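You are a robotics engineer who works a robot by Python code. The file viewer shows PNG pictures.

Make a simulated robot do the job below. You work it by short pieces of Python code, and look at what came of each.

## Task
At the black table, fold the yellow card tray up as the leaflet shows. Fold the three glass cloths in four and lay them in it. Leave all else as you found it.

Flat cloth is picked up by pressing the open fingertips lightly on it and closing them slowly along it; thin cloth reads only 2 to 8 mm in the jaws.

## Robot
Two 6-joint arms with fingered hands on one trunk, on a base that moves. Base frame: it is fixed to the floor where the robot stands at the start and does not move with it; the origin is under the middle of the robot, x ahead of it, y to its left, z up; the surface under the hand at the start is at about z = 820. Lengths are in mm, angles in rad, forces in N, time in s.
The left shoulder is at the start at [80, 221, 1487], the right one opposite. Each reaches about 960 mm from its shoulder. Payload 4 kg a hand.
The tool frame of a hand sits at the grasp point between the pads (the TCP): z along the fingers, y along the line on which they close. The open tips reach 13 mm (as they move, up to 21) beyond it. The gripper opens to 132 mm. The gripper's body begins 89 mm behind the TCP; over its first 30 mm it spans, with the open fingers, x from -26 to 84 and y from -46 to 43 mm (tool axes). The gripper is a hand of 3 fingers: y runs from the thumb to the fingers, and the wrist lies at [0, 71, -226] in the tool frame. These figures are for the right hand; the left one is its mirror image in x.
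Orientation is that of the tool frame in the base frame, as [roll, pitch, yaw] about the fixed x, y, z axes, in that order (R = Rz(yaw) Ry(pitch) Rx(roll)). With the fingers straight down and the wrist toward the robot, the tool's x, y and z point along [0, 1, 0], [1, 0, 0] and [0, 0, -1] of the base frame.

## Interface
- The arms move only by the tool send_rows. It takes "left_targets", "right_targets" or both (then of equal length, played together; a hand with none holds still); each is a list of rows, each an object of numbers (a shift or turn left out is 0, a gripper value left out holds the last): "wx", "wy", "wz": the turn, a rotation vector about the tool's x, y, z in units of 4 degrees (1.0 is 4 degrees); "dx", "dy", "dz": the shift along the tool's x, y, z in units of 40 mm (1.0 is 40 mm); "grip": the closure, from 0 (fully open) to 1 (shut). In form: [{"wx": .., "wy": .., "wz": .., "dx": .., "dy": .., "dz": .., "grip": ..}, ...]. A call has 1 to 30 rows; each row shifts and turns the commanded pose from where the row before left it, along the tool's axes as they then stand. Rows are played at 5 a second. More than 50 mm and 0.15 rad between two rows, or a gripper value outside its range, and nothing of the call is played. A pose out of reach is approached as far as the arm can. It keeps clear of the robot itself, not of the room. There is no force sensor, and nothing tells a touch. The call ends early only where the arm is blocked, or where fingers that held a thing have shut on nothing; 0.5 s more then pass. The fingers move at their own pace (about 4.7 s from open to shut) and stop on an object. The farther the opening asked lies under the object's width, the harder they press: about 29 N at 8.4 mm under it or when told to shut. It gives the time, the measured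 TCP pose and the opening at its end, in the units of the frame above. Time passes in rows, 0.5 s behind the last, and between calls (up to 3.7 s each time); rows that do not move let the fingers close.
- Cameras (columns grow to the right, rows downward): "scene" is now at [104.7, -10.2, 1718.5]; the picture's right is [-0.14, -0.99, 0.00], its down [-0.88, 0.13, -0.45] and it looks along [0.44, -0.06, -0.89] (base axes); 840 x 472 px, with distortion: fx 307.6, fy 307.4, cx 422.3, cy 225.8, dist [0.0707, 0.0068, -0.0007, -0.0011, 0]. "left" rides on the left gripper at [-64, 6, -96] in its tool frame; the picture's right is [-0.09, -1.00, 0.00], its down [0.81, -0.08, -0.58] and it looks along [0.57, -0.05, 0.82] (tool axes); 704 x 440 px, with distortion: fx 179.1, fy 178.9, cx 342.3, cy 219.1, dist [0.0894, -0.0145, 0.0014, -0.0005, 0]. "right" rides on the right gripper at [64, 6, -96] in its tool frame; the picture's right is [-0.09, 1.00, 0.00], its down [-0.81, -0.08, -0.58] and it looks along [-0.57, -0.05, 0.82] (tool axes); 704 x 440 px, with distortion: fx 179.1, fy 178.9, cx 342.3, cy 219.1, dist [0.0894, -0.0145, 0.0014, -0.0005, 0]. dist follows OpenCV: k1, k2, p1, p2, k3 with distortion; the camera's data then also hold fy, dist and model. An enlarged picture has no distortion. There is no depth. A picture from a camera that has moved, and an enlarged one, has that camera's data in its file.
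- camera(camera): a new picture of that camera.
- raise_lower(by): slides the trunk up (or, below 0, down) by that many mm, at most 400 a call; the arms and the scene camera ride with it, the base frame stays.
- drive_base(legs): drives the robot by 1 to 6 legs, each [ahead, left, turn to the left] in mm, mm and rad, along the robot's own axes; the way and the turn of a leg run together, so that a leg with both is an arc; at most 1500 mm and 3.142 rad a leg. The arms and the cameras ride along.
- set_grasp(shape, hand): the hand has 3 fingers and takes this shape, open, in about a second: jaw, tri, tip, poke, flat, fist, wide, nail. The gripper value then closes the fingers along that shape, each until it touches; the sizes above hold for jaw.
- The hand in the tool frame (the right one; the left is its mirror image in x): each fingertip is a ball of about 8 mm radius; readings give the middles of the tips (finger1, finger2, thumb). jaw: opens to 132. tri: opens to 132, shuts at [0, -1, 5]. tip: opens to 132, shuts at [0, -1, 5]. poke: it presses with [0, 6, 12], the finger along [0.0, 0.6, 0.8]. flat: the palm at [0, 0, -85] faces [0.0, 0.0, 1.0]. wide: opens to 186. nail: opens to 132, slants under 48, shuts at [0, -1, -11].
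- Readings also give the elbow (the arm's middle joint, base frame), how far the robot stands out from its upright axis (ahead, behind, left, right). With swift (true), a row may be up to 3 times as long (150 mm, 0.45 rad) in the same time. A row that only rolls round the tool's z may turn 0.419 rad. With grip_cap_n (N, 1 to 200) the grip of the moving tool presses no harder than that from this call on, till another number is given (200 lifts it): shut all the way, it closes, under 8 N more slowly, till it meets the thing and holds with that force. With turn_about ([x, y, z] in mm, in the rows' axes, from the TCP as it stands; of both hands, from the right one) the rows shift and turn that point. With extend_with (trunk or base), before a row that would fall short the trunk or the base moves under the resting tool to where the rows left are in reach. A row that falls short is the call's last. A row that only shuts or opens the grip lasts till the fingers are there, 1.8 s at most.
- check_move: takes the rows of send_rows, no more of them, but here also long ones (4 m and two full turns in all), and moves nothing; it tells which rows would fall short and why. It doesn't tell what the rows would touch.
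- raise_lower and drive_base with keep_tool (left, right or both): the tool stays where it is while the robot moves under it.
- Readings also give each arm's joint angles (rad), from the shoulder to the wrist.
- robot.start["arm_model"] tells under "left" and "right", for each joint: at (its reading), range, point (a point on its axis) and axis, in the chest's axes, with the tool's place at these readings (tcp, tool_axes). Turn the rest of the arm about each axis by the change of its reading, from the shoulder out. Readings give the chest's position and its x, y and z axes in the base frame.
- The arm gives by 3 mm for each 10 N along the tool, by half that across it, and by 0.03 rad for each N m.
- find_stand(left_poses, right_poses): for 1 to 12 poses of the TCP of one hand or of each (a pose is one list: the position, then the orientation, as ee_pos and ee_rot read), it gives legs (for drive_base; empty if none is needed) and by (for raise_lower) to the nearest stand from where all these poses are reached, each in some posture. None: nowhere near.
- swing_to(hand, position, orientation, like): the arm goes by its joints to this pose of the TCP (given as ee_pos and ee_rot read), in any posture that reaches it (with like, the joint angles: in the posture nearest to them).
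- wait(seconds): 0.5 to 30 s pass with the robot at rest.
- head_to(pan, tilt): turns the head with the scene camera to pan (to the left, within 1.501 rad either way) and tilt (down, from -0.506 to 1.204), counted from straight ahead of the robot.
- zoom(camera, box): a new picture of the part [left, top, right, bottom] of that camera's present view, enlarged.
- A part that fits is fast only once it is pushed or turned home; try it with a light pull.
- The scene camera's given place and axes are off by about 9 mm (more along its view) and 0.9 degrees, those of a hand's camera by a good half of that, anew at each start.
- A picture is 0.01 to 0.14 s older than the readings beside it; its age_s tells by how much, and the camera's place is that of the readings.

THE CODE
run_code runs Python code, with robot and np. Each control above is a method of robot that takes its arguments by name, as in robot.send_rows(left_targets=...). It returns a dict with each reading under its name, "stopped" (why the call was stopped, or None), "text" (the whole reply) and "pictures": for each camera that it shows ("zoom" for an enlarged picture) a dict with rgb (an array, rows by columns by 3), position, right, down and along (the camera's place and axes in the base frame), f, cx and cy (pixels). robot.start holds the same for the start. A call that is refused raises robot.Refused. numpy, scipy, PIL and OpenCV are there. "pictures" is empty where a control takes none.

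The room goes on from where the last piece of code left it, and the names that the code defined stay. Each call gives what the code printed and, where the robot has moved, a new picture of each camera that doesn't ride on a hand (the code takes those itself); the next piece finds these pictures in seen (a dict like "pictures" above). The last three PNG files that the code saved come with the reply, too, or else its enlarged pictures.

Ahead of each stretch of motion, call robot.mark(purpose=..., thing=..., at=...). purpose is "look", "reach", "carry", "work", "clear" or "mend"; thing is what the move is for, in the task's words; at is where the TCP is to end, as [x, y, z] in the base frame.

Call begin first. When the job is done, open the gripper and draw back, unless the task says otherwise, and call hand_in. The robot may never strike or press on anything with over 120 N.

Request:
begin()

```text
The code runs in /workdir/runs/start0.
time_s: 0.0
left_ee_pos: [643.1, 225.9, 916.9]
left_ee_rot: [-3.14, 0.0, 1.571]
left_gripper_width: 132.0
left_shape: jaw
left_fingertips: [[-11.5, 74.3, 5.1], [11.5, 74.4, 4.8], [0.0, -74.9, 3.5]]
left_joint angles: [0.009, 0.866, 0.0, 0.433, -0.005, -1.995, -0.009]
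left_elbow: [390.0, 223.0, 1273.0]
right_ee_pos: [635.8, -290.3, 917.0]
right_ee_rot: [-3.14, 0.0, 1.571]
right_gripper_width: 132.0
right_shape: jaw
right_fingertips: [[11.9, 74.0, 5.2], [-11.7, 73.1, 4.9], [0.7, -74.6, 4.0]]
right_joint angles: [0.112, 0.831, 0.0, 0.503, -0.079, -2.026, -0.12]
right_elbow: [381.0, -254.0, 1263.0]
trunk travel left (down, up): [-740.0, 100.0]
robot x, y, heading: [-1.7, -1.1, -0.0]
stands out: [770.0, 290.0, 290.0, 330.0]
chest position: [5.8, -0.3, 1487.1]
chest axes: [[1.0, 0.0, -0.0039], [0.0, 1.0, 0.0002], [0.0039, -0.0002, 1.0]]
head pan, tilt: [-0.143, 1.103]
at 0 s; pictures: scene
```

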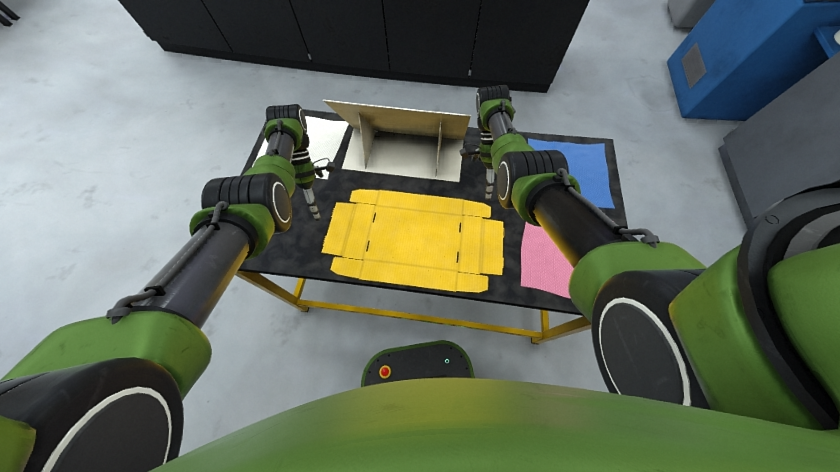

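```python
print(robot.start.keys())
print(robot.start['arm_model'])
print({k:v for k,v in robot.start['pictures']['scene'].items() if k!='rgb'})
from PIL import Image
def save(p,name):
    Image.fromarray(np.asarray(p['rgb']).astype(np.uint8)).save(name)
z1=robot.zoom(camera='scene',box=[300,80,500,192]); save(z1['pictures']['zoom'],'a.png')
z2=robot.zoom(camera='scene',box=[305,170,525,300]); save(z2['pictures']['zoom'],'b.png')
z3=robot.zoom(camera='scene',box=[220,70,660,320]); save(z3['pictures']['zoom'],'c.png')
print({k:v for k,v in z1['pictures']['zoom'].items() if k!='rgb'}, z1['pictures']['zoom']['rgb'].shape)
print(z1['text'])
```

```text
dict_keys(['stopped', 'text', 'time_s', 'left_ee_pos', 'left_ee_rot', 'left_gripper_width', 'left_shape', 'left_fingertips', 'left_joint angles', 'left_elbow', 'right_ee_pos', 'right_ee_rot', 'right_gripper_width', 'right_shape', 'right_fingertips', 'right_joint angles', 'right_elbow', 'trunk travel left (down, up)', 'robot x, y, heading', 'stands out', 'chest position', 'chest axes', 'head pan, tilt', 'pictures', 'arm_model'])
{'left': {'at': [0.00838, 0.86638, 0.0, 0.43337, -0.00593, -1.99561, -0.00873], 'range': [[-1.8675, 1.8675], [-1.15192, 2.16421], [0.0, 0.0], [0.03491, 2.56563], [-2.86234, 2.86234], [-2.00713, 2.00713], [-3.00197, 3.00197]], 'point': [[73.8, 221.1, 104.0], [74.2, 221.1, 0.4], [160.2, 221.8, -72.1], [385.3, 223.7, -212.3], [480.9, 224.4, -277.8], [705.2, 226.3, -339.2], [660.5, 226.3, -393.1]], 'axis': [[-0.0039, 0.0002, 1.0], [0.0084, -1.0, 0.0002], [0.0, 0.0, 0.0], [0.0084, -1.0, 0.0002], [-0.9645, -0.008, 0.2639], [0.0068, -1.0, -0.0055], [0.638, 0.0001, 0.77]], 'slides': [False, False, False, False, False, False, False], 'tcp': [635.9, 226.3, -565.2], 'tool_axes': [[-0.0001, 1.0, -0.0001], [1.0, 0.0001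, 0.0062], [0.0062, -0.0001, -1.0]]}, 'right': {'at': [0.11083, 0.83113, 0.0, 0.50318, -0.07906, -2.02563, -0.11956], 'range': [[-1.8675, 1.8675], [-1.15192, 2.16421], [0.0, 0.0], [0.03491, 2.56563], [-2.86234, 2.86234], [-2.00713, 2.00713], [-3.00197, 3.00197]], 'point': [[73.8, -220.5, 104.1], [74.2, -220.6, 0.5], [157.1, -229.8, -75.0], [375.8, -254.1, -223.1], [472.9, -264.9, -285.2], [697.8, -289.9, -338.9], [653.2, -289.9, -392.8]], 'axis': [[0.0039, -0.0002, -1.0], [-0.1106, -0.9939, -0.0002], [0.0, 0.0, 0.0], [-0.1106, -0.9939, -0.0002], [0.9671, -0.1076, -0.2305], [-0.0922, -0.9928, 0.0766], [-0.6378, -0.0002, -0.7702]], 'slides': [False, False, False, False, False, False, False], 'tcp': [628.6, -290.0, -564.9], 'tool_axes': [[0.0002, 1.0, -0.0005], [1.0, -0.0002, 0.0065], [0.0065, -0.0005, -1.0]]}}
{'position': array([ 104.7,  -10.2, 1718.5]), 'right': array([-1.432e-01, -9.897e-01,  4.000e-04]), 'down': array([-0.8849,  0.1278, -0.4478]), 'along': array([ 0.4431, -0.0644, -0.8941]), 'f': 307.6, 'cx': 422.3, 'cy': 225.8, 'fy': 307.4, 'dist': array([ 0.0707,  0.0068, -0.0007, -0.0011,  0.    ]), 'model': 'radial', 'age_s': 0.02}
{'position': array([ 104.7,  -10.2, 1718.5]), 'right': array([-1.432e-01, -9.897e-01,  4.000e-04]), 'down': array([-0.8849,  0.1278, -0.4478]), 'along': array([ 0.4431, -0.0644, -0.8941]), 'f': 1304.6, 'cx': 511.7, 'cy': 612.2, 'age_s': 0.02} (475, 840, 3)
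4.24 times; it has an f, cx and cy of its own
at 0 s; pictures: a.png, b.png, c.png
```

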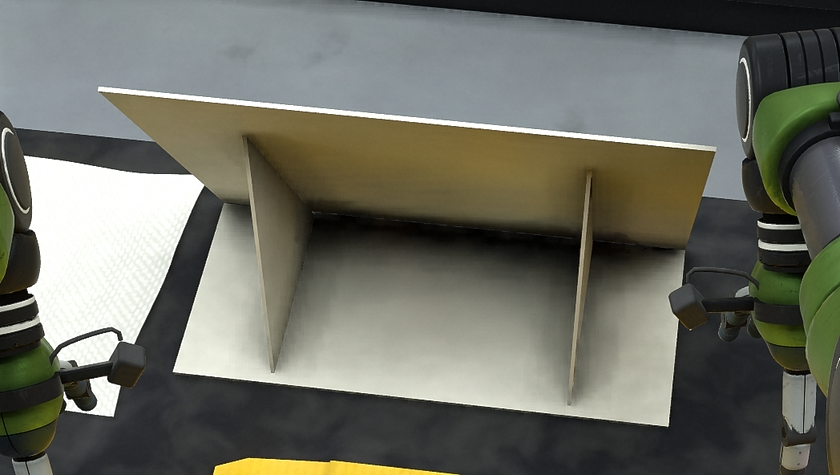

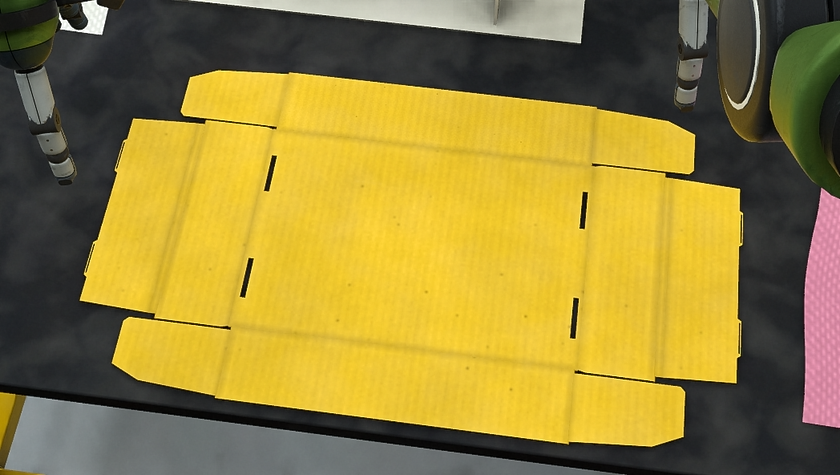

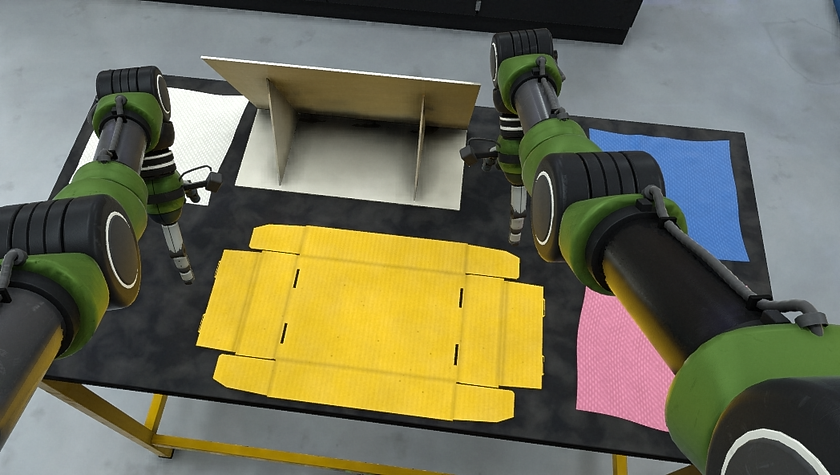

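```python
import cv2
def ray(p,u,v):
    if 'dist' in p and p.get('dist') is not None:
        K=np.array([[p['f'],0,p['cx']],[0,p.get('fy',p['f']),p['cy']],[0,0,1]])
        xy=cv2.undistortPointsIter(np.array([[[u,v]]],float),K,np.array(p['dist'],float),None,None,(3,100,1e-9))[0,0]
    else:
        xy=np.array([(u-p['cx'])/p['f'],(v-p['cy'])/p['f']])
    d=xy[0]*np.array(p['right'])+xy[1]*np.array(p['down'])+np.array(p['along'])
    return np.array(p['position'],float),d/np.linalg.norm(d)
def onz(p,u,v,z=820):
    o,d=ray(p,u,v); return o+d*(z-o[2])/d[2]
def proj(p,P):
    P=np.atleast_2d(np.array(P,float))-np.array(p['position'])
    c=np.stack([P@np.array(p['right']),P@np.array(p['down']),P@np.array(p['along'])],1)
    K=np.array([[p['f'],0,p['cx']],[0,p.get('fy',p['f']),p['cy']],[0,0,1]])
    d=np.array(p['dist'],float) if p.get('dist') is not None else np.zeros(5)
    return cv2.projectPoints(c,np.zeros(3),np.zeros(3),K,d)[0][:,0]
np.set_printoptions(precision=1,suppress=True)
Z1=z1['pictures']['zoom'];Z2=z2['pictures']['zoom'];Z3=z3['pictures']['zoom']
for n,(u,v) in dict(sFL=(174,373),sFR=(668,426),sBL=(223,203),sBR=(685,250)).items(): print(n,onz(Z1,u,v))
for n,(u,v) in dict(tBR=(745,132),tFR=(668,458),tFL=(45,378),tBL=(170,77)).items(): print(n,onz(Z3,u,v))
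for n,(u,v) in dict(bFL=(231,328),bFR=(577,372),bBL=(277,127),bBR=(592,165),wBL=(289,72),wBR=(597,107),wFL=(215,398),wFR=(569,443),eL1=(133,119),eL2=(80,300),eR1=(740,189),eR2=(737,383)).items(): print(n,onz(Z2,u,v))
l=robot.camera(camera='left');r=robot.camera(camera='right')
save(l['pictures']['left'],'a.png');save(r['pictures']['right'],'b.png')
```

```text
sFL [815.5 176.1 820. ]
sFR [ 702.4 -228.   820. ]
sBL [1001.5  126.3  820. ]
sBR [ 886.5 -280.3  820. ]
tBR [ 803.1 -821.3  820. ]
tFR [ 219.8 -448.8  820. ]
tFL [480.8 485.1 820. ]
tBL [1115.1  302.3  820. ]
bFL [459.4 121.6 820. ]
bFR [ 379.5 -160.7  820. ]
bBL [650.7  68.  820. ]
bBR [ 569.8 -212.3  820. ]
wBL [709.4  52.  820. ]
wBR [ 629.6 -229.3  820. ]
wFL [400.2 138.2 820. ]
wFR [ 321.8 -142.7  820. ]
eL1 [678.3 199.5 820. ]
eL2 [503.4 248.1 820. ]
eR1 [ 526.6 -339.1  820. ]
eR2 [ 351.2 -289.8  820. ]
at 0 s; pictures: a.png, b.png
```

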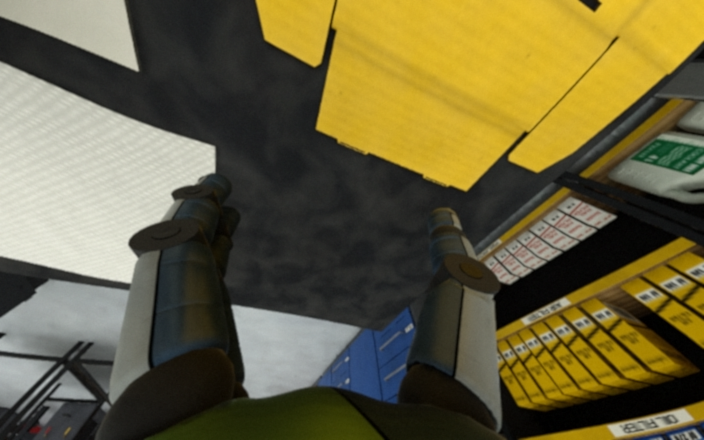

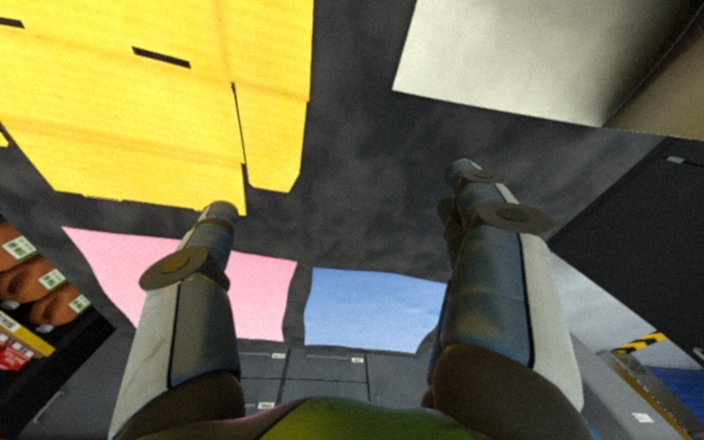

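```python
for z in range(900,1150,25):
    a=onz(Z1,99,88,z);b=onz(Z1,716,148,z);print(z,a,b,np.linalg.norm(a-b).round(1))
S0=robot.start['pictures']['scene']
for n,(u,v) in dict(cabR=(546,92),cabL=(163,50),blue1=(680,117),blue2=(745,120),grey=(746,228)).items(): print(n,onz(S0,u,v,0))
save(robot.zoom(camera='scene',box=[0,0,420,236])['pictures']['zoom'],'a.png')
save(robot.zoom(camera='scene',box=[420,0,840,236])['pictures']['zoom'],'b.png')
save(robot.zoom(camera='scene',box=[220,220,640,420])['pictures']['zoom'],'c.png')
```

```text
900 [1071.8  215.9  900. ] [ 924.1 -305.3  900. ] 541.7
925 [1042.2  209.   925. ] [ 899.1 -296.3  925. ] 525.2
950 [1012.7  202.1  950. ] [ 874.1 -287.2  950. ] 508.6
975 [983.2 195.2 975. ] [ 849.  -278.2  975. ] 492.1
1000 [ 953.6  188.3 1000. ] [ 824.  -269.2 1000. ] 475.5
1025 [ 924.1  181.4 1025. ] [ 799.  -260.2 1025. ] 459.0
1050 [ 894.6  174.5 1050. ] [ 774.  -251.2 1050. ] 442.4
1075 [ 865.   167.6 1075. ] [ 748.9 -242.2 1075. ] 425.9
1100 [ 835.5  160.7 1100. ] [ 723.9 -233.2 1100. ] 409.3
1125 [ 805.9  153.8 1125. ] [ 698.9 -224.2 1125. ] 392.8
cabR [ 1967.2 -1249.9     0. ]
cabL [2797.  1680.3    0. ]
blue1 [ 1550.4 -2075.4     0. ]
blue2 [ 1443.5 -2452.4     0. ]
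grey [  671.7 -1994.4     0. ]
at 0 s; pictures: a.png, b.png, c.png
```

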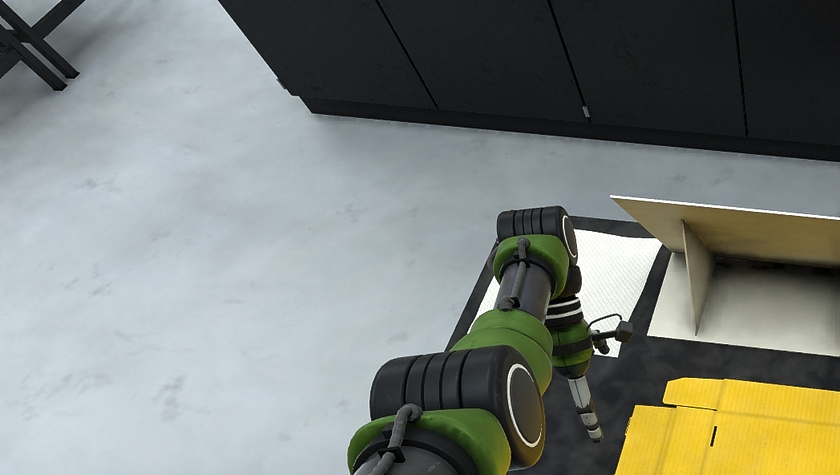

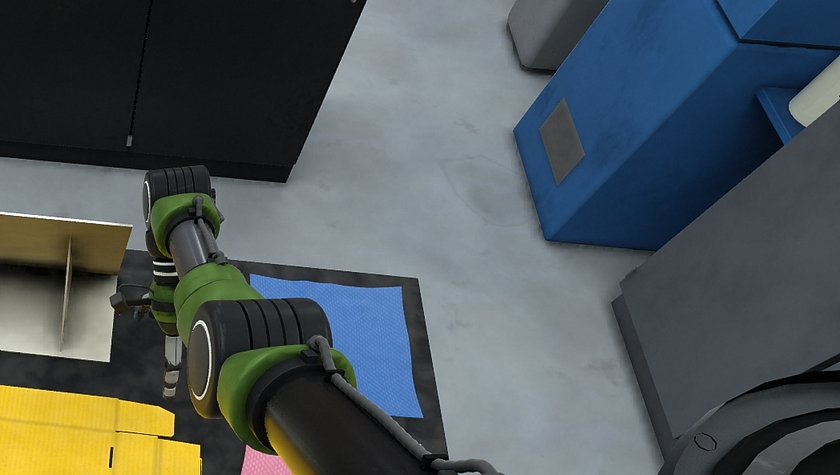

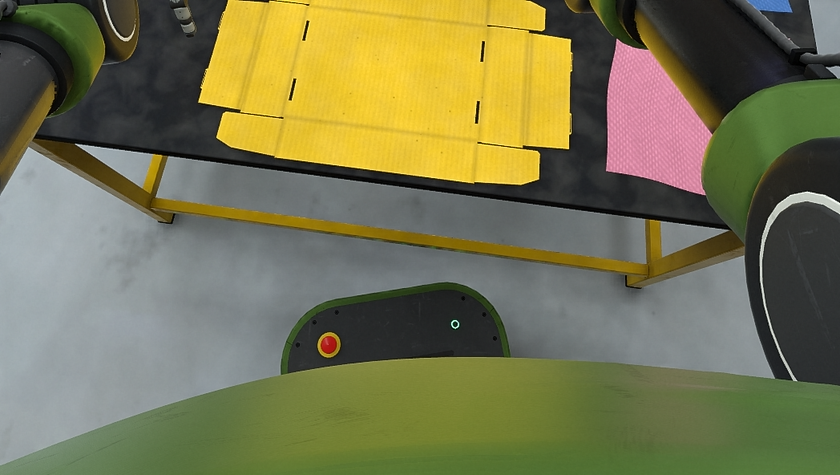

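```python
from scipy.spatial.transform import Rotation as Rot, Slerp
from scipy.optimize import least_squares
AM=robot.start['arm_model']
last=dict(robot.start)
def upd(r):
    for k,v in r.items():
        if k not in('pictures',): last[k]=v
    return r
def rpy2R(r): return Rot.from_euler('xyz',r).as_matrix()
def R2rpy(R): return Rot.from_matrix(R).as_euler('xyz')
def rv(v): return Rot.from_rotvec(v).as_matrix()
def chest(): return np.array(last['chest position'],float),np.array(last['chest axes'],float).T
def rodr(a,t):
    K=np.array([[0,-a[2],a[1]],[a[2],0,-a[0]],[-a[1],a[0],0]]);return np.eye(3)+np.sin(t)*K+(1-np.cos(t))*K@K
def fk(h,q,ch=None,pts=False):
    m=AM[h];cp,cR=ch or chest()
    R=cR.copy();t=cp.copy();P=[]
    for i in range(7):
        a=np.array(m['axis'][i]);p=np.array(m['point'][i])
        P.append(R@p+t)
        if i==2: continue
        a=a/np.linalg.norm(a)
        Ri=rodr(a,q[i]-m['at'][i]);t=R@(p-Ri@p)+t;R=R@Ri
    pos=R@np.array(m['tcp'])+t;Rt=R@np.array(m['tool_axes']).T
    return (pos,Rt,P) if pts else (pos,Rt)
IDX=[0,1,3,4,5,6]
def ik(h,pos,R,q0=None,ch=None):
    q0=np.array(last[h+'_joint angles'] if q0 is None else q0,float)
    rg=np.array(AM[h]['range'])[IDX]
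    def f(x):
        q=np.zeros(7);q[IDX]=x;p,Rt=fk(h,q,ch)
        return np.r_[p-pos,200*Rot.from_matrix(Rt@R.T).as_rotvec()]
    x0=np.clip(q0[IDX],rg[:,0]+1e-3,rg[:,1]-1e-3)
    s=least_squares(f,x0,bounds=(rg[:,0],rg[:,1]),max_nfev=60)
    q=np.zeros(7);q[IDX]=s.x
    return q,np.linalg.norm(s.fun)
for h in('left','right'):
    p,R=fk(h,last[h+'_joint angles']);print(p,last[h+'_ee_pos'],np.round(R2rpy(R),3).tolist())
# table frame
TH=np.radians(-15.8);TC=np.array([514.9,-45.9,0])
RT=rodr([0,0,1],TH)
def W(u,v,z): return TC+RT@np.array([u,v,z],float)
def U(P): return (np.array(P,float)-TC)@RT
CAM={'left':(np.array([-64,6,-96.]),np.array([0.57,-0.05,0.82])),'right':(np.array([64,6,-96.]),np.array([-0.57,-0.05,0.82]))}
def mkR(z,y):
    z=np.array(z,float);z/=np.linalg.norm(z);y=np.array(y,float);y-=z*(y@z);y/=np.linalg.norm(y);return np.stack([np.cross(y,z),y,z],1)
# right hand: tool x (camera side) outward => y to the right
for (u,v,z,t) in [(380,-60,1230,20),(400,-60,1230,30),(420,-80,1240,35),(380,-60,1200,25),(440,-100,1260,40)]:
    a=np.radians(t)
    R=RT@mkR([np.sin(a),0.0,-np.cos(a)],[0,-1,0])
    q,e=ik('right',W(u,v,z),R,[0,1.2,0,0.4,-0.5,-1.2,1.2])
    print((u,v,z,t),np.round(q,2).tolist(),round(e,1),U(W(u,v,z)+R@CAM['right'][0]),np.round(RT.T@R@CAM['right'][1],2).tolist())
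```

```text
[639.3 226.2 919.1] [643.1, 225.9, 916.9] [3.139, 0.001, 1.572]
[ 631.9 -290.8  919.6] [635.8, -290.3, 917.0] [3.14, -0.0, 1.57]
(380, -60, 1230, 20) [0.05, 1.14, 0.0, 0.77, 0.61, -1.43, 1.73] 0.0 [ 407.3  -66.  1342.1] [-0.26, 0.05, -0.97]
(400, -60, 1230, 30) [0.04, 1.05, 0.0, 0.9, 0.59, -1.33, 1.65] 0.0 [ 407.4  -66.  1345.1] [-0.08, 0.05, -1.0]
(420, -80, 1240, 35) [0.07, 1.05, 0.0, 0.9, 0.6, -1.28, 1.58] 0.0 [ 417.4  -86.  1355.3] [0.0, 0.05, -1.0]
(380, -60, 1200, 25) [0.04, 1.02, 0.0, 0.9, 0.6, -1.37, 1.69] 0.0 [ 397.4  -66.  1314.1] [-0.17, 0.05, -0.98]
(440, -100, 1260, 40) [0.1, 1.06, 0.0, 0.91, 0.62, -1.24, 1.5] 0.0 [ 427.3 -106.  1374.7] [0.09, 0.05, -0.99]
at 0 s; pictures: none, as the robot has not moved
```

```python
from scipy.interpolate import PchipInterpolator, CubicSpline
from scipy.spatial.transform import RotationSpline
def meas(h): return np.array(last[h+'_ee_pos'],float),rpy2R(last[h+'_ee_rot'])
cmd={h:meas(h) for h in('left','right')}
def ang(A,B): return np.linalg.norm(Rot.from_matrix(A.T@B).as_rotvec())
def path(h,wps,step=35,astep=0.12,n=None,smooth=True,start=None):
    """wps: list of (pos,R[,grip]); returns list of (pos,R,grip)"""
    p0,R0=start or cmd[h]
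    P=[p0]+[np.array(w[0],float) for w in wps];Rs=[R0]
    for w in wps: Rs.append(Rs[-1] if w[1] is None else w[1])
    G=[None]+[w[2] if len(w)>2 else None for w in wps]
    s=[0]
    for i in range(1,len(P)): s.append(s[-1]+max(np.linalg.norm(P[i]-P[i-1])/step,ang(Rs[i-1],Rs[i])/astep,0.05))
    s=np.array(s);N=n or int(np.ceil(s[-1]))
    ts=np.linspace(0,s[-1],N+1)[1:]
    if smooth and len(P)>2: fp=PchipInterpolator(s,np.array(P))
    else: fp=lambda t: np.array([np.interp(t,s,np.array(P)[:,k]) for k in range(3)])
    sl=Slerp(s,Rot.from_matrix(np.array(Rs)))
    out=[]
    for t in ts:
        t=min(t,s[-1]);i=int(np.searchsorted(s,t-1e-9));g=None
        for j in range(1,max(i,1)+1):
            if G[j] is not None: g=G[j]
        out.append((np.array(fp(t)),sl([t]).as_matrix()[0],g))
    return out
def torows(h,ps,start=None):
    p,R=start or cmd[h];rows=[]
    for (p1,R1,g) in ps:
        d=R.T@(p1-p)/40;w=Rot.from_matrix(R.T@R1).as_rotvec()/np.radians(4)
        r=dict(dx=float(d[0]),dy=float(d[1]),dz=float(d[2]),wx=float(w[0]),wy=float(w[1]),wz=float(w[2]))
        if g is not None: r['grip']=float(g)
        rows.append(r);p,R=p1,R1
    return rows
def chk(h,ps,q0=None,ch=None,verbose=False):
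    q=np.array(last[h+'_joint angles'] if q0 is None else q0);rg=np.array(AM[h]['range']);worst=0;mm=9;dq=0
    for k,(p,R,g) in enumerate(ps):
        q1,e=ik(h,p,R,q,ch);dq=max(dq,np.abs(q1-q).max());q=q1
        m=np.minimum(q-rg[:,0],rg[:,1]-q)[IDX].min();worst=max(worst,e);mm=min(mm,m)
        if verbose: print(k,U(p),np.round(q[IDX],2).tolist(),round(e,1))
    print(h,'rows',len(ps),'ik err %.1f margin %.2f max dq %.2f'%(worst,mm,dq),'end q',np.round(q[IDX],2).tolist())
    return q
def run(L=None,R=None,quiet=False,**kw):
    N=max(len(L or []),len(R or []))
    if L: L=L+[(L[-1][0],L[-1][1],None)]*(N-len(L))
    if R: R=R+[(R[-1][0],R[-1][1],None)]*(N-len(R))
    r=None
    for i in range(0,N,30):
        a={}
        if L: a['left_targets']=torows('left',L[i:i+30])
        if R: a['right_targets']=torows('right',R[i:i+30])
        r=upd(robot.send_rows(**a,**kw))
        if L: cmd['left']=L[i:i+30][-1][:2]
        if R: cmd['right']=R[i:i+30][-1][:2]
        if r['stopped']:
            print('STOPPED',r['stopped']);print(r['text'])
            for h in cmd: cmd[h]=meas(h)
            break
    if not quiet:
        for h,ps in(('left',L),('right',R)):
            if ps:
                p,Rm=meas(h);print(h,'t',last['time_s'],'at',U(p),'err',RT.T@(p-cmd[h][0]),'ang %.3f'%ang(Rm,cmd[h][1]),'w',last[h+'_gripper_width'])
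    return r
a=np.radians(3)
Rlook=RT@mkR([np.sin(a),0.0,-np.cos(a)],[0,-1,0])
Rmid=Slerp([0,1],Rot.from_matrix([cmd['right'][1],Rlook]))([0.35,0.7]).as_matrix()
tl=lambda d: rodr(RT@np.array([0,-1,0.]),np.radians(d))
ps=path('right',[(W(150,-215,1040),tl(12)@Rmid[0]),(W(220,-160,1190),tl(15)@Rmid[1]),(W(395,-40,1190),Rlook)],step=42,astep=0.13)
chk('right',ps,verbose=True)
for p,R,g in ps: print(U(p+R@np.array([0,82,10])),U(p+R@np.array([0,-84,10])),U(p+R@np.array([84,0,-96])))
print(robot.check_move(right_targets=torows('right',ps))['text'])
```

```text
0 [ 168.9 -207.8  936.8] [0.13, 0.91, 0.37, -0.0, -2.01, -0.02] 20.7
1 [ 159.6 -211.4  957.9] [0.15, 0.98, 0.26, 0.07, -2.01, 0.08] 40.2
2 [ 153.9 -213.6  980.1] [0.17, 1.12, 0.03, 0.13, -1.93, 0.17] 55.2
3 [ 151.1 -214.6 1003.4] [0.18, 1.15, 0.03, 0.2, -1.96, 0.27] 70.6
4 [ 150.1 -215.  1027.7] [0.19, 1.18, 0.03, 0.26, -1.98, 0.38] 85.0
5 [ 151.  -214.2 1054.4] [0.2, 1.21, 0.03, 0.33, -2.01, 0.49] 96.7
6 [ 158.2 -208.3 1089.5] [0.2, 1.26, 0.03, 0.41, -2.01, 0.63] 104.0
7 [ 171.  -198.1 1127.6] [0.2, 1.33, 0.03, 0.48, -2.01, 0.78] 107.3
8 [ 187.5 -185.  1161.6] [0.19, 1.39, 0.03, 0.55, -2.01, 0.91] 106.0
9 [ 206.2 -170.5 1184.4] [0.18, 1.43, 0.03, 0.59, -1.95, 1.04] 101.7
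10 [ 225.7 -155.8 1190. ] [0.16, 1.44, 0.03, 0.62, -1.85, 1.15] 92.8
11 [ 249.8 -138.5 1190. ] [0.14, 1.45, 0.03, 0.64, -1.75, 1.26] 73.5
12 [ 279.7 -117.7 1190. ] [0.11, 1.45, 0.03, 0.65, -1.63, 1.36] 50.2
13 [ 314.5  -94.1 1190. ] [0.09, 1.46, 0.03, 0.67, -1.49, 1.45] 23.3
14 [ 353.2  -68.  1190. ] [0.07, 1.37, 0.21, 0.67, -1.42, 1.59] 4.8
15 [ 395.  -40. 1190.] [0.04, 1.37, 0.21, 0.69, -1.26, 1.67] 37.5
right rows 16 ik err 107.3 margin 0.00 max dq 0.23 end q [0.04, 1.37, 0.21, 0.69, -1.26, 1.67]
[ 250.2 -194.7  930.1] [  86.4 -220.9  923.5] [ 151.9 -126.  1033.3]
[ 242.  -207.8  954.5] [  76.7 -214.6  941.2] [ 148.3 -129.5 1055.1]
[ 236.3 -219.6  980. ] [  72.  -206.9  960.2] [ 148.4 -132.2 1078.2]
[ 232.1 -230.3 1006.3] [  71.3 -198.1  980.5] [ 151.2 -134.5 1102.7]
[ 228.6 -240.  1033.5] [  73.8 -189.  1002.1] [ 155.5 -136.7 1128.3]
[ 225.8 -248.5 1061.4] [  79.  -178.8 1027.6] [ 163.  -139.3 1157. ]
[ 228.3 -251.5 1096.1] [  91.3 -163.8 1063.1] [ 177.6 -138.6 1194.6]
[ 235.3 -249.5 1133.5] [ 110.2 -145.1 1102. ] [ 197.  -134.5 1235.1]
[ 245.2 -243.9 1166.5] [ 133.9 -124.3 1137.1] [ 219.4 -128.4 1271.4]
[ 256.4 -236.  1188. ] [ 160.6 -103.1 1161.4] [ 243.1 -121.5 1296.3]
[ 268.  -226.7 1191.5] [ 188.  -83. 1169.] [ 268.2 -114.4 1302.9]
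[ 284.6 -213.4 1188.6] [ 219.   -61.8 1171.8] [ 301.5 -103.8 1301.4]
[ 306.4 -195.8 1185.9] [ 256.3  -38.  1174.3] [ 339.7  -90.7 1299.3]
[ 332.7 -174.4 1183.6] [ 298.8  -12.1 1176.6] [ 381.8  -75.4 1296.7]
[ 362.7 -149.7 1181.6] [ 345.5   15.4 1178.5] [ 426.9  -58.4 1293.7]
[ 395.5 -122.  1180. ] [ 395.5   44.  1180. ] [ 473.9  -40.  1290.3]
right hand would fall short: row 1, 2, 3, 4, 5, 6, 7, 8, 9, 10, 11, 12, 13, 14, 15, 16 (row 1: joint 5 at its end (1 is at the shoulder); short by 25.0 mm and 0.122 rad; no clear posture reaches the last pose from here; it does with the base 200.0 mm ahead and 0.0 to the left; with extend_with the robot looks for a place from which the rows are in reach)
right fingertips at the last pose, as now bent (base frame): [[873.0, -266.0, 1188.0], [850.0, -260.0, 1187.0], [902.0, -119.0, 1188.0]]
at 0 s; pictures: scene
```

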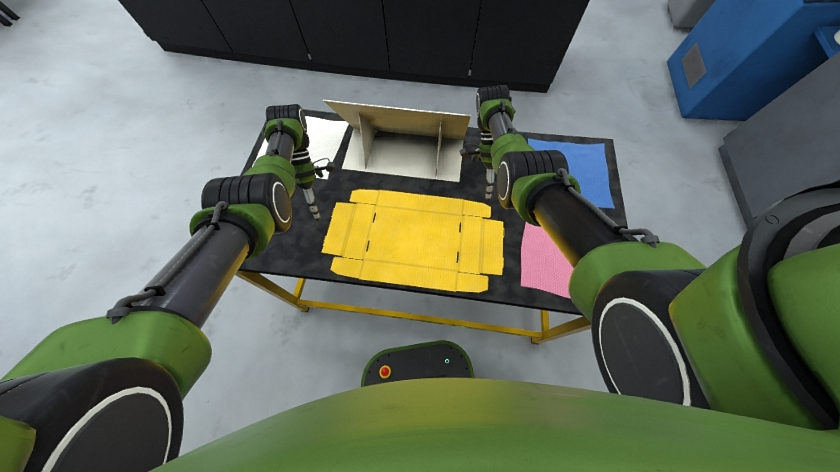

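```python
def jpath(h,qs,step=40,astep=0.13,end=None,grip=None,q0=None,start=None,ch=None):
    q0=np.array(last[h+'_joint angles'] if q0 is None else q0,float)
    Q=np.array([q0]+[np.array(q) for q in qs])
    s=np.r_[0,np.cumsum(np.linalg.norm(np.diff(Q,axis=0),axis=1)+1e-6)]
    f=PchipInterpolator(s,Q) if len(Q)>2 else (lambda t: Q[0]+(Q[1]-Q[0])*t/s[-1])
    ts=np.linspace(0,s[-1],200);F=[fk(h,f(t),ch) for t in ts]
    c=np.r_[0,np.cumsum([max(np.linalg.norm(F[i+1][0]-F[i][0])/step,ang(F[i][1],F[i+1][1])/astep) for i in range(199)])]
    N=int(np.ceil(c[-1]));tt=np.interp(np.linspace(0,c[-1],N+1)[1:],c,ts)
    p0,R0=start or cmd[h];dp0=p0-F[0][0];dr0=Rot.from_matrix(R0@F[0][1].T).as_rotvec()
    dp1=np.zeros(3);dr1=np.zeros(3)
    if end is not None: dp1=end[0]-F[-1][0];dr1=Rot.from_matrix(end[1]@F[-1][1].T).as_rotvec()
    out=[]
    for k,t in enumerate(tt):
        a=(k+1)/N;p,R=fk(h,f(t),ch);out.append((p+dp0*(1-a)+dp1*a,rv(dr0*(1-a)+dr1*a)@R,grip))
    return out
def hull(h,p,R):
    sx=1 if h=='right' else -1
    L=[[0,82,10],[0,-84,10],[sx*90,0,-96],[0,46,-100],[0,-46,-100],[0,71,-226],[0,120,-226],[0,60,-40],[0,-60,-40]]
    return np.array([U(p+R@np.array(x,float)) for x in L])
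def boarddist(X):
    # distance of table-frame points to the leaflet board
    o=np.array([421,0,820.]);e=np.array([-153,0,265.]);Le=np.linalg.norm(e);e/=Le
    d=X-o;s=np.clip(d@e,0,Le);v=np.clip(d[:,1],-214,210)
    return np.linalg.norm(d-s[:,None]*e-v[:,None]*np.array([0,1,0]),axis=1)
a=np.radians(8)
Rlook=RT@mkR([np.sin(a),0.0,-np.cos(a)],[0,-1,0]);Plook=W(335,-50,1165)
ql,e=ik('right',Plook,Rlook,[0,1.1,0,0.7,0.6,-1.4,1.7]);print(np.round(ql,2).tolist(),e)
qa=np.array([0.17,0.66,0,1.15,0.25,-2.0,0.55]);qb=np.array([0.12,0.85,0,1.15,0.55,-1.85,1.35])
ps=jpath('right',[qa,qb,ql],end=(Plook,Rlook))
chk('right',ps)
for p,R,g in ps: print(U(p),boarddist(hull('right',p,R)).min().round())
print(robot.check_move(right_targets=torows('right',ps))['text'])
```

```text
[0.03, 1.11, 0.0, 0.68, 0.64, -1.48, 1.8] 4.726901253412588e-13
right rows 16 ik err 0.0 margin 0.00 max dq 0.16 end q [0.03, 1.11, 0.68, 0.64, -1.48, 1.8]
[ 202.4 -204.5  926.8] 53.0
[ 221.3 -206.4  942.9] 35.0
[ 238.2 -208.   963.5] 9.0
[ 252.2 -209.1  986.5] 3.0
[ 261.7 -209.5 1008.3] 20.0
[ 264.8 -208.5 1022.2] 29.0
[ 262.9 -204.9 1026.3] 29.0
[ 267.8 -197.  1040.4] 35.0
[ 276.6 -185.9 1062.2] 47.0
[ 287.  -172.1 1089.5] 38.0
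[ 298.3 -156.2 1121.3] 9.0
[ 310.1 -139.3 1155.4] 45.0
[ 320.3 -118.8 1175.8] 75.0
[ 327.4  -96.4 1179.1] 89.0
[ 332.1  -73.6 1173.7] 95.0
[ 335.  -50. 1165.] 98.0
every row is in reach
right fingertips at the last pose, as now bent (base frame): [[812.0, -260.0, 1164.0], [789.0, -253.0, 1160.0], [841.0, -113.0, 1163.0]]
at 0 s; pictures: scene
```

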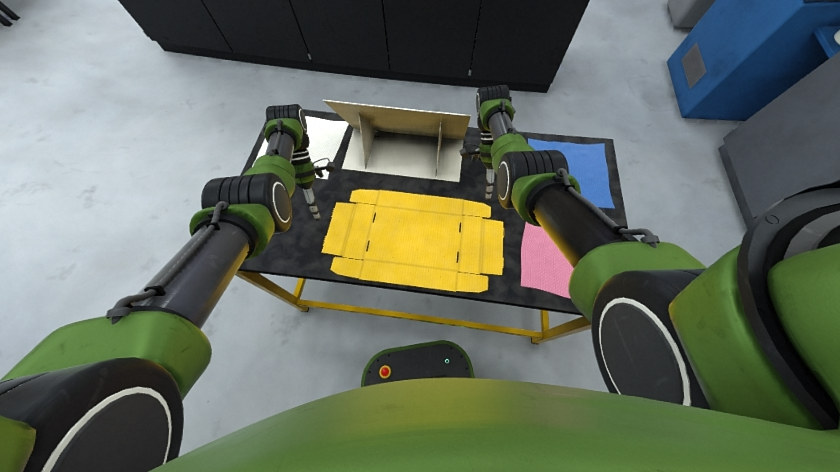

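```python
from scipy.optimize import minimize
q0=np.array(last['right_joint angles']);rg=np.array(AM['right']['range'])
def mkQ(x):
    Q=np.zeros((2,7));Q[:,IDX]=x.reshape(2,6);return Q
def cost(x):
    Q=np.vstack([q0,mkQ(x),ql]);s=np.r_[0,np.cumsum(np.linalg.norm(np.diff(Q,axis=0),axis=1)+1e-6)]
    f=PchipInterpolator(s,Q);c=s[-1]*100;pp=None
    for t in np.linspace(0,s[-1],24):
        q=f(t);p,R=fk('right',q);H=hull('right',p,R)
        c+=(np.maximum(0,58-boarddist(H))**2).sum()*0.3+(np.maximum(0,895-H[:,2])**2).sum()*0.3
        c+=(np.maximum(0,-1.97-q[5])*300)**2*(t>0.1)
        if pp is not None: c+=np.linalg.norm(p-pp)*0.5
        pp=p
    return c
x0=np.r_[0.25,0.6,1.0,0.5,-1.95,0.9, 0.2,0.75,1.25,0.7,-1.9,1.6]
res=minimize(cost,x0,method='L-BFGS-B',options=dict(maxiter=40));print(res.fun,np.round(mkQ(res.x),2).tolist())
ps=jpath('right',list(mkQ(res.x))+[ql],end=(Plook,Rlook))
chk('right',ps)
for p,R,g in ps: print(U(p),boarddist(hull('right',p,R)).min().round())
print(robot.check_move(right_targets=torows('right',ps))['text'])
```

```text
751.6851769928849 [[0.05, 0.47, 0.0, 1.28, 0.67, -1.89, 0.64], [0.22, 0.67, 0.0, 1.35, 0.78, -1.98, 1.73]]
right rows 21 ik err 0.0 margin 0.03 max dq 0.17 end q [0.03, 1.11, 0.68, 0.64, -1.48, 1.8]
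[ 184.4 -168.4  908.1] 61.0
[ 185.9 -137.9  907.4] 62.0
[ 187.  -111.1  914.1] 71.0
[187.3 -88.5 927.2] 72.0
[186.4 -71.  944.9] 64.0
[184.4 -60.  963.7] 58.0
[181.8 -56.7 978. ] 58.0
[180.6 -62.1 985.3] 60.0
[182.3 -74.6 992.9] 61.0
[ 184.5  -89.4 1001.5] 61.0
[ 186.6 -105.4 1011.5] 60.0
[ 188.6 -121.8 1023.3] 56.0
[ 190.6 -138.4 1037.2] 54.0
[ 193.3 -154.9 1054.3] 55.0
[ 198.8 -171.2 1078.4] 60.0
[ 214.  -178.8 1112.8] 60.0
[ 240.8 -167.4 1137.8] 55.0
[ 270.  -144.8 1149.9] 56.0
[ 296.4 -116.8 1156. ] 67.0
[ 318.4  -84.9 1160.2] 82.0
[ 335.  -50. 1165.] 98.0
every row is in reach
right fingertips at the last pose, as now bent (base frame): [[813.0, -259.0, 1164.0], [790.0, -253.0, 1160.0], [842.0, -113.0, 1163.0]]
at 0 s; pictures: scene
```

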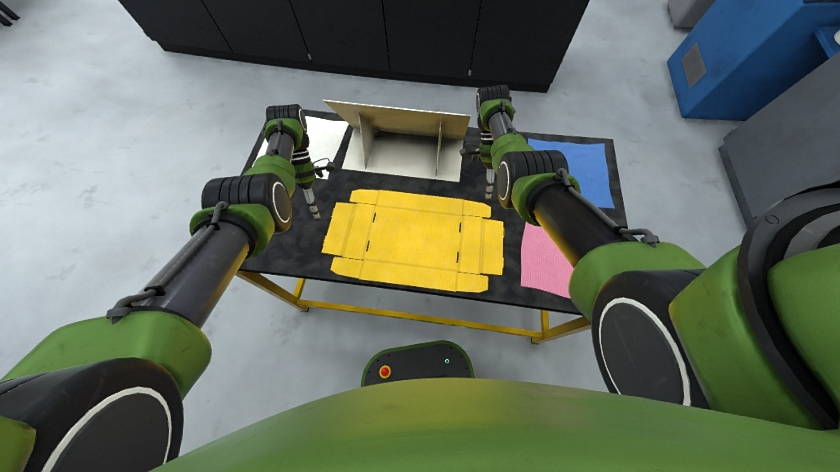

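```python
def Rt(tilt,yaw,side=0):
    """tool straight down, y turned by yaw (deg, to the left) from table-ahead; then leaned: fingertips forward by tilt, to the left by side"""
    y=np.radians(yaw)
    return RT@rodr([1,0,0],np.radians(side))@rodr([0,-1,0],np.radians(tilt))@mkR([0,0,-1],[np.cos(y),np.sin(y),0])
ps=path('right',[(W(185,-235,960),Rt(20,-8)),(W(190,-250,1040),Rt(30,-38)),(W(225,-215,1150),Rt(30,-68)),(Plook,Rlook)],step=40,astep=0.125)
chk('right',ps,verbose=True)
print([boarddist(hull('right',p,R)).min().round() for p,R,g in ps])
print(robot.check_move(right_targets=torows('right',ps))['text'])
```

```text
0 [ 183.  -211.5  923.9] [0.14, 0.8, 0.56, -0.03, -2.01, -0.05] 9.8
1 [ 183.3 -219.9  932.9] [0.16, 0.71, 0.75, 0.02, -2.01, 0.03] 20.8
2 [ 183.7 -227.2  943.6] [0.18, 0.55, 1.07, 0.07, -2.01, 0.12] 24.0
3 [ 184.6 -233.2  955.5] [0.19, 0.46, 1.25, 0.12, -2.01, 0.22] 20.3
4 [ 185.9 -238.   968.8] [0.21, 0.42, 1.36, 0.18, -2.01, 0.32] 17.2
5 [ 187.3 -242.7  984.9] [0.24, 0.4, 1.44, 0.26, -2.01, 0.42] 15.4
6 [ 188.6 -246.7 1003.2] [0.26, 0.38, 1.52, 0.33, -2.01, 0.53] 12.8
7 [ 189.6 -249.3 1023.3] [0.28, 0.36, 1.59, 0.4, -2.01, 0.65] 9.1
8 [ 190.2 -249.9 1044.7] [0.29, 0.36, 1.66, 0.47, -2.01, 0.77] 5.2
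9 [ 194.2 -246.2 1073.7] [0.3, 0.38, 1.71, 0.55, -2.01, 0.92] 5.7
10 [ 202.3 -238.3 1106.7] [0.29, 0.42, 1.74, 0.61, -2.01, 1.09] 3.9
11 [ 213.1 -227.5 1134.9] [0.28, 0.48, 1.74, 0.66, -1.99, 1.24] 0.0
12 [ 225. -215. 1150.] [0.26, 0.5, 1.74, 0.68, -1.92, 1.37] 0.0
13 [ 239.4 -197.  1155.1] [0.23, 0.58, 1.64, 0.68, -1.9, 1.49] 0.0
14 [ 258.2 -169.9 1159.2] [0.18, 0.66, 1.51, 0.67, -1.85, 1.6] 0.0
15 [ 280.8 -135.3 1162.4] [0.13, 0.77, 1.33, 0.65, -1.77, 1.7] 0.0
16 [ 306.6  -94.8 1164.3] [0.08, 0.9, 1.08, 0.64, -1.66, 1.78] 0.0
17 [ 335.  -50. 1165.] [0.03, 1.11, 0.68, 0.64, -1.48, 1.8] 0.0
right rows 18 ik err 24.0 margin 0.00 max dq 0.40 end q [0.03, 1.11, 0.68, 0.64, -1.48, 1.8]
[np.float64(70.0), np.float64(71.0), np.float64(69.0), np.float64(65.0), np.float64(66.0), np.float64(71.0), np.float64(78.0), np.float64(85.0), np.float64(91.0), np.float64(94.0), np.float64(100.0), np.float64(88.0), np.float64(77.0), np.float64(68.0), np.float64(61.0), np.float64(63.0), np.float64(76.0), np.float64(98.0)]
right hand would fall short: row 1, 2, 3, 4, 5, 6, 7, 8, 9, 10, 11, 12, 13, 14, 15, 16, 17, 18 (row 1: joint 5 at its end (1 is at the shoulder); short by 11.0 mm and 0.122 rad; another posture of the arm reaches the last pose; with extend_with the robot looks for a place from which the rows are in reach)
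right fingertips at the last pose, as now bent (base frame): [[812.0, -259.0, 1164.0], [790.0, -253.0, 1160.0], [842.0, -113.0, 1163.0]]
at 0 s; pictures: scene
```

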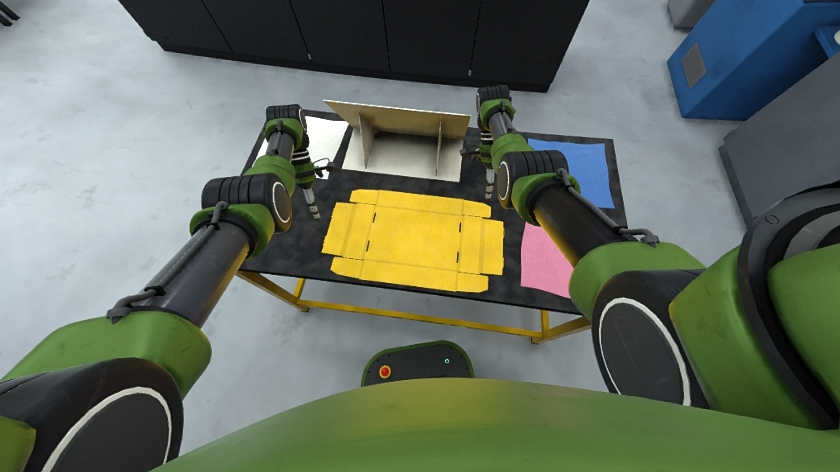

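```python
def Q6(*x):
    q=np.zeros(7);q[IDX]=x;return q
ps=jpath('right',[Q6(0.22,0.55,1.08,0.22,-1.96,0.35),Q6(0.30,0.40,1.56,0.52,-1.95,0.9),Q6(0.26,0.50,1.72,0.68,-1.93,1.37),ql],end=(Plook,Rlook))
chk('right',ps)
for p,R,g in ps: print(U(p),boarddist(hull('right',p,R)).min().round())
print(robot.check_move(right_targets=torows('right',ps))['text'])
```

```text
right rows 19 ik err 0.0 margin 0.04 max dq 0.29 end q [0.03, 1.11, 0.68, 0.64, -1.48, 1.8]
[ 190.7 -208.2  910.5] 61.0
[ 197.3 -214.2  908.6] 66.0
[ 202.9 -220.3  911.3] 69.0
[ 207.6 -226.2  918.5] 64.0
[ 211.3 -231.8  930.5] 64.0
[ 213.2 -237.7  945.9] 69.0
[ 211.9 -244.3  963.1] 57.0
[ 208.8 -249.8  982.8] 53.0
[ 205.6 -252.4 1005.8] 60.0
[ 204.9 -249.2 1033.3] 79.0
[ 209.6 -238.9 1069.2] 94.0
[ 215.  -226.4 1105.4] 83.0
[ 222.9 -213.6 1140.8] 75.0
[ 241.2 -197.7 1170.4] 78.0
[ 265.8 -174.3 1187.8] 87.0
[ 291.2 -146.6 1194.7] 98.0
[ 314.  -115.9 1193.2] 107.0
[ 330.6  -82.9 1183.5] 109.0
[ 335.  -50. 1165.] 98.0
every row is in reach
right fingertips at the last pose, as now bent (base frame): [[812.0, -259.0, 1164.0], [790.0, -253.0, 1160.0], [842.0, -113.0, 1163.0]]
at 0 s; pictures: scene
```

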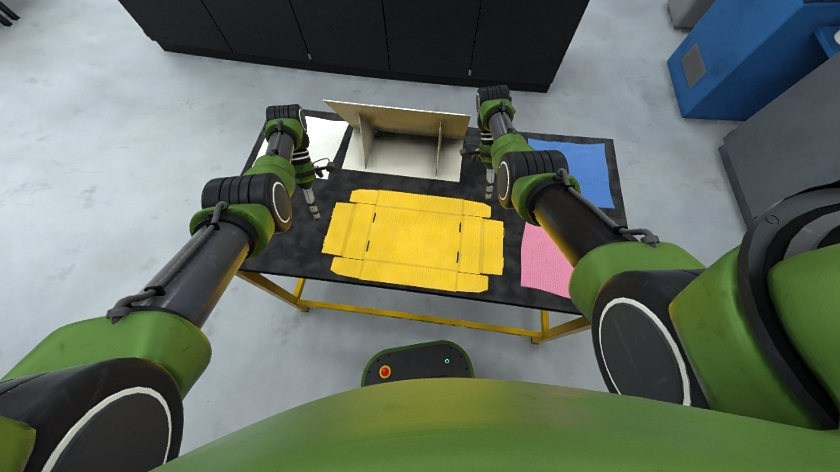

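```python
robot.mark(purpose='look',thing='leaflet',at=Plook.tolist())
r=run(R=ps)
print(r['text'])
pr=robot.camera(camera='right')['pictures']['right'];save(pr,'a.png')
```

```text
right t 4.5 at [ 333.6  -49.6 1166.8] err [-1.4  0.4  1.8] ang 0.004 w 132.0
time_s: 4.5
left_ee_pos: [643.7, 226.6, 916.6]
left_ee_rot: [-3.138, 0.0, 1.571]
left_gripper_width: 132.0
left_shape: jaw
left_fingertips: [[-11.5, 74.3, 5.1], [11.5, 74.4, 4.8], [0.0, -74.9, 3.5]]
left_joint angles: [0.009, 0.873, 0.0, 0.421, -0.007, -1.99, -0.009]
left_elbow: [392.0, 224.0, 1275.0]
right_ee_pos: [822.4, -184.5, 1166.8]
right_ee_rot: [3.138, -0.14, -0.277]
right_gripper_width: 132.0
right_shape: jaw
right_fingertips: [[11.9, 74.0, 5.2], [-11.7, 73.1, 4.9], [0.7, -74.6, 4.0]]
right_joint angles: [0.033, 1.073, 0.0, 0.761, 0.641, -1.517, 1.833]
right_elbow: [427.0, -232.0, 1341.0]
right joints allow a turn about the tool's z of: [1.047, -0.349]
trunk travel left (down, up): [-740.0, 100.0]
robot x, y, heading: [-1.7, -1.1, -0.0]
stands out: [890.0, 290.0, 290.0, 300.0]
chest position: [6.3, 0.3, 1487.1]
chest axes: [[1.0, -0.0001, -0.0043], [0.0001, 1.0, -0.0002], [0.0043, 0.0002, 1.0]]
head pan, tilt: [-0.143, 1.103]
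at 4 s; pictures: scene, a.png
```

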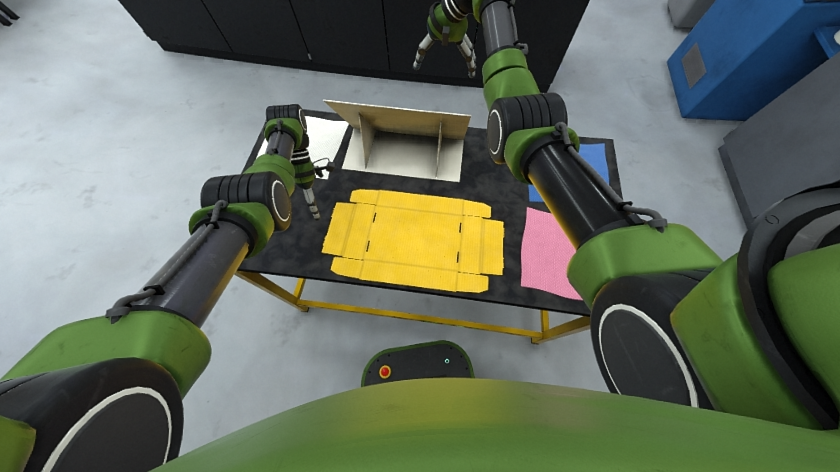

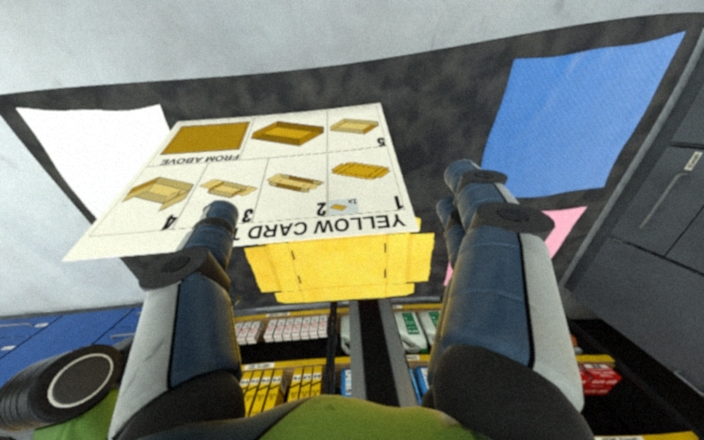

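```python
zs=[]
for box in ([55,95,245,270],[170,95,330,255],[290,95,430,245],[230,150,340,220],[110,160,220,230],[320,105,420,225],[240,105,350,165]):
    zs.append(robot.zoom(camera='right',box=box)['pictures']['zoom'])
    print(zs[-1]['f'],zs[-1]['rgb'].shape)
# rectify on the board plane
o=W(421,0,820);e=RT@np.array([-153,0,265.]);e/=np.linalg.norm(e);ev=RT@np.array([0,1.,0])
sc=4
vv,ss=np.meshgrid(np.arange(-240,240,1/sc),np.arange(330,-20,-1/sc))
Pts=o+vv.reshape(-1,1)*ev+ss.reshape(-1,1)*e
def pin(p,P):
    P=P-np.array(p['position']);zc=P@np.array(p['along'])
    return np.stack([P@np.array(p['right'])/zc*p['f']+p['cx'],P@np.array(p['down'])/zc*p['f']+p['cy']],1)
out=np.zeros(vv.shape+(3,),np.uint8)
for z in sorted(zs,key=lambda z:z['f']):
    uv=pin(z,Pts).reshape(vv.shape+(2,)).astype(np.float32);im=np.asarray(z['rgb']).astype(np.uint8)
    m=(uv[...,0]>1)&(uv[...,1]>1)&(uv[...,0]<im.shape[1]-2)&(uv[...,1]<im.shape[0]-2)
    out[m]=cv2.remap(im,uv[...,0],uv[...,1],cv2.INTER_CUBIC)[m]
Image.fromarray(out).save('a.png')
```

```text
472.6 (442, 704, 3)
507.5 (442, 704, 3)
542.3 (442, 704, 3)
1141.3 (442, 704, 3)
1174.9 (442, 704, 3)
678.1 (442, 704, 3)
1182.2 (442, 704, 3)
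at 4 s; pictures: a.png
```

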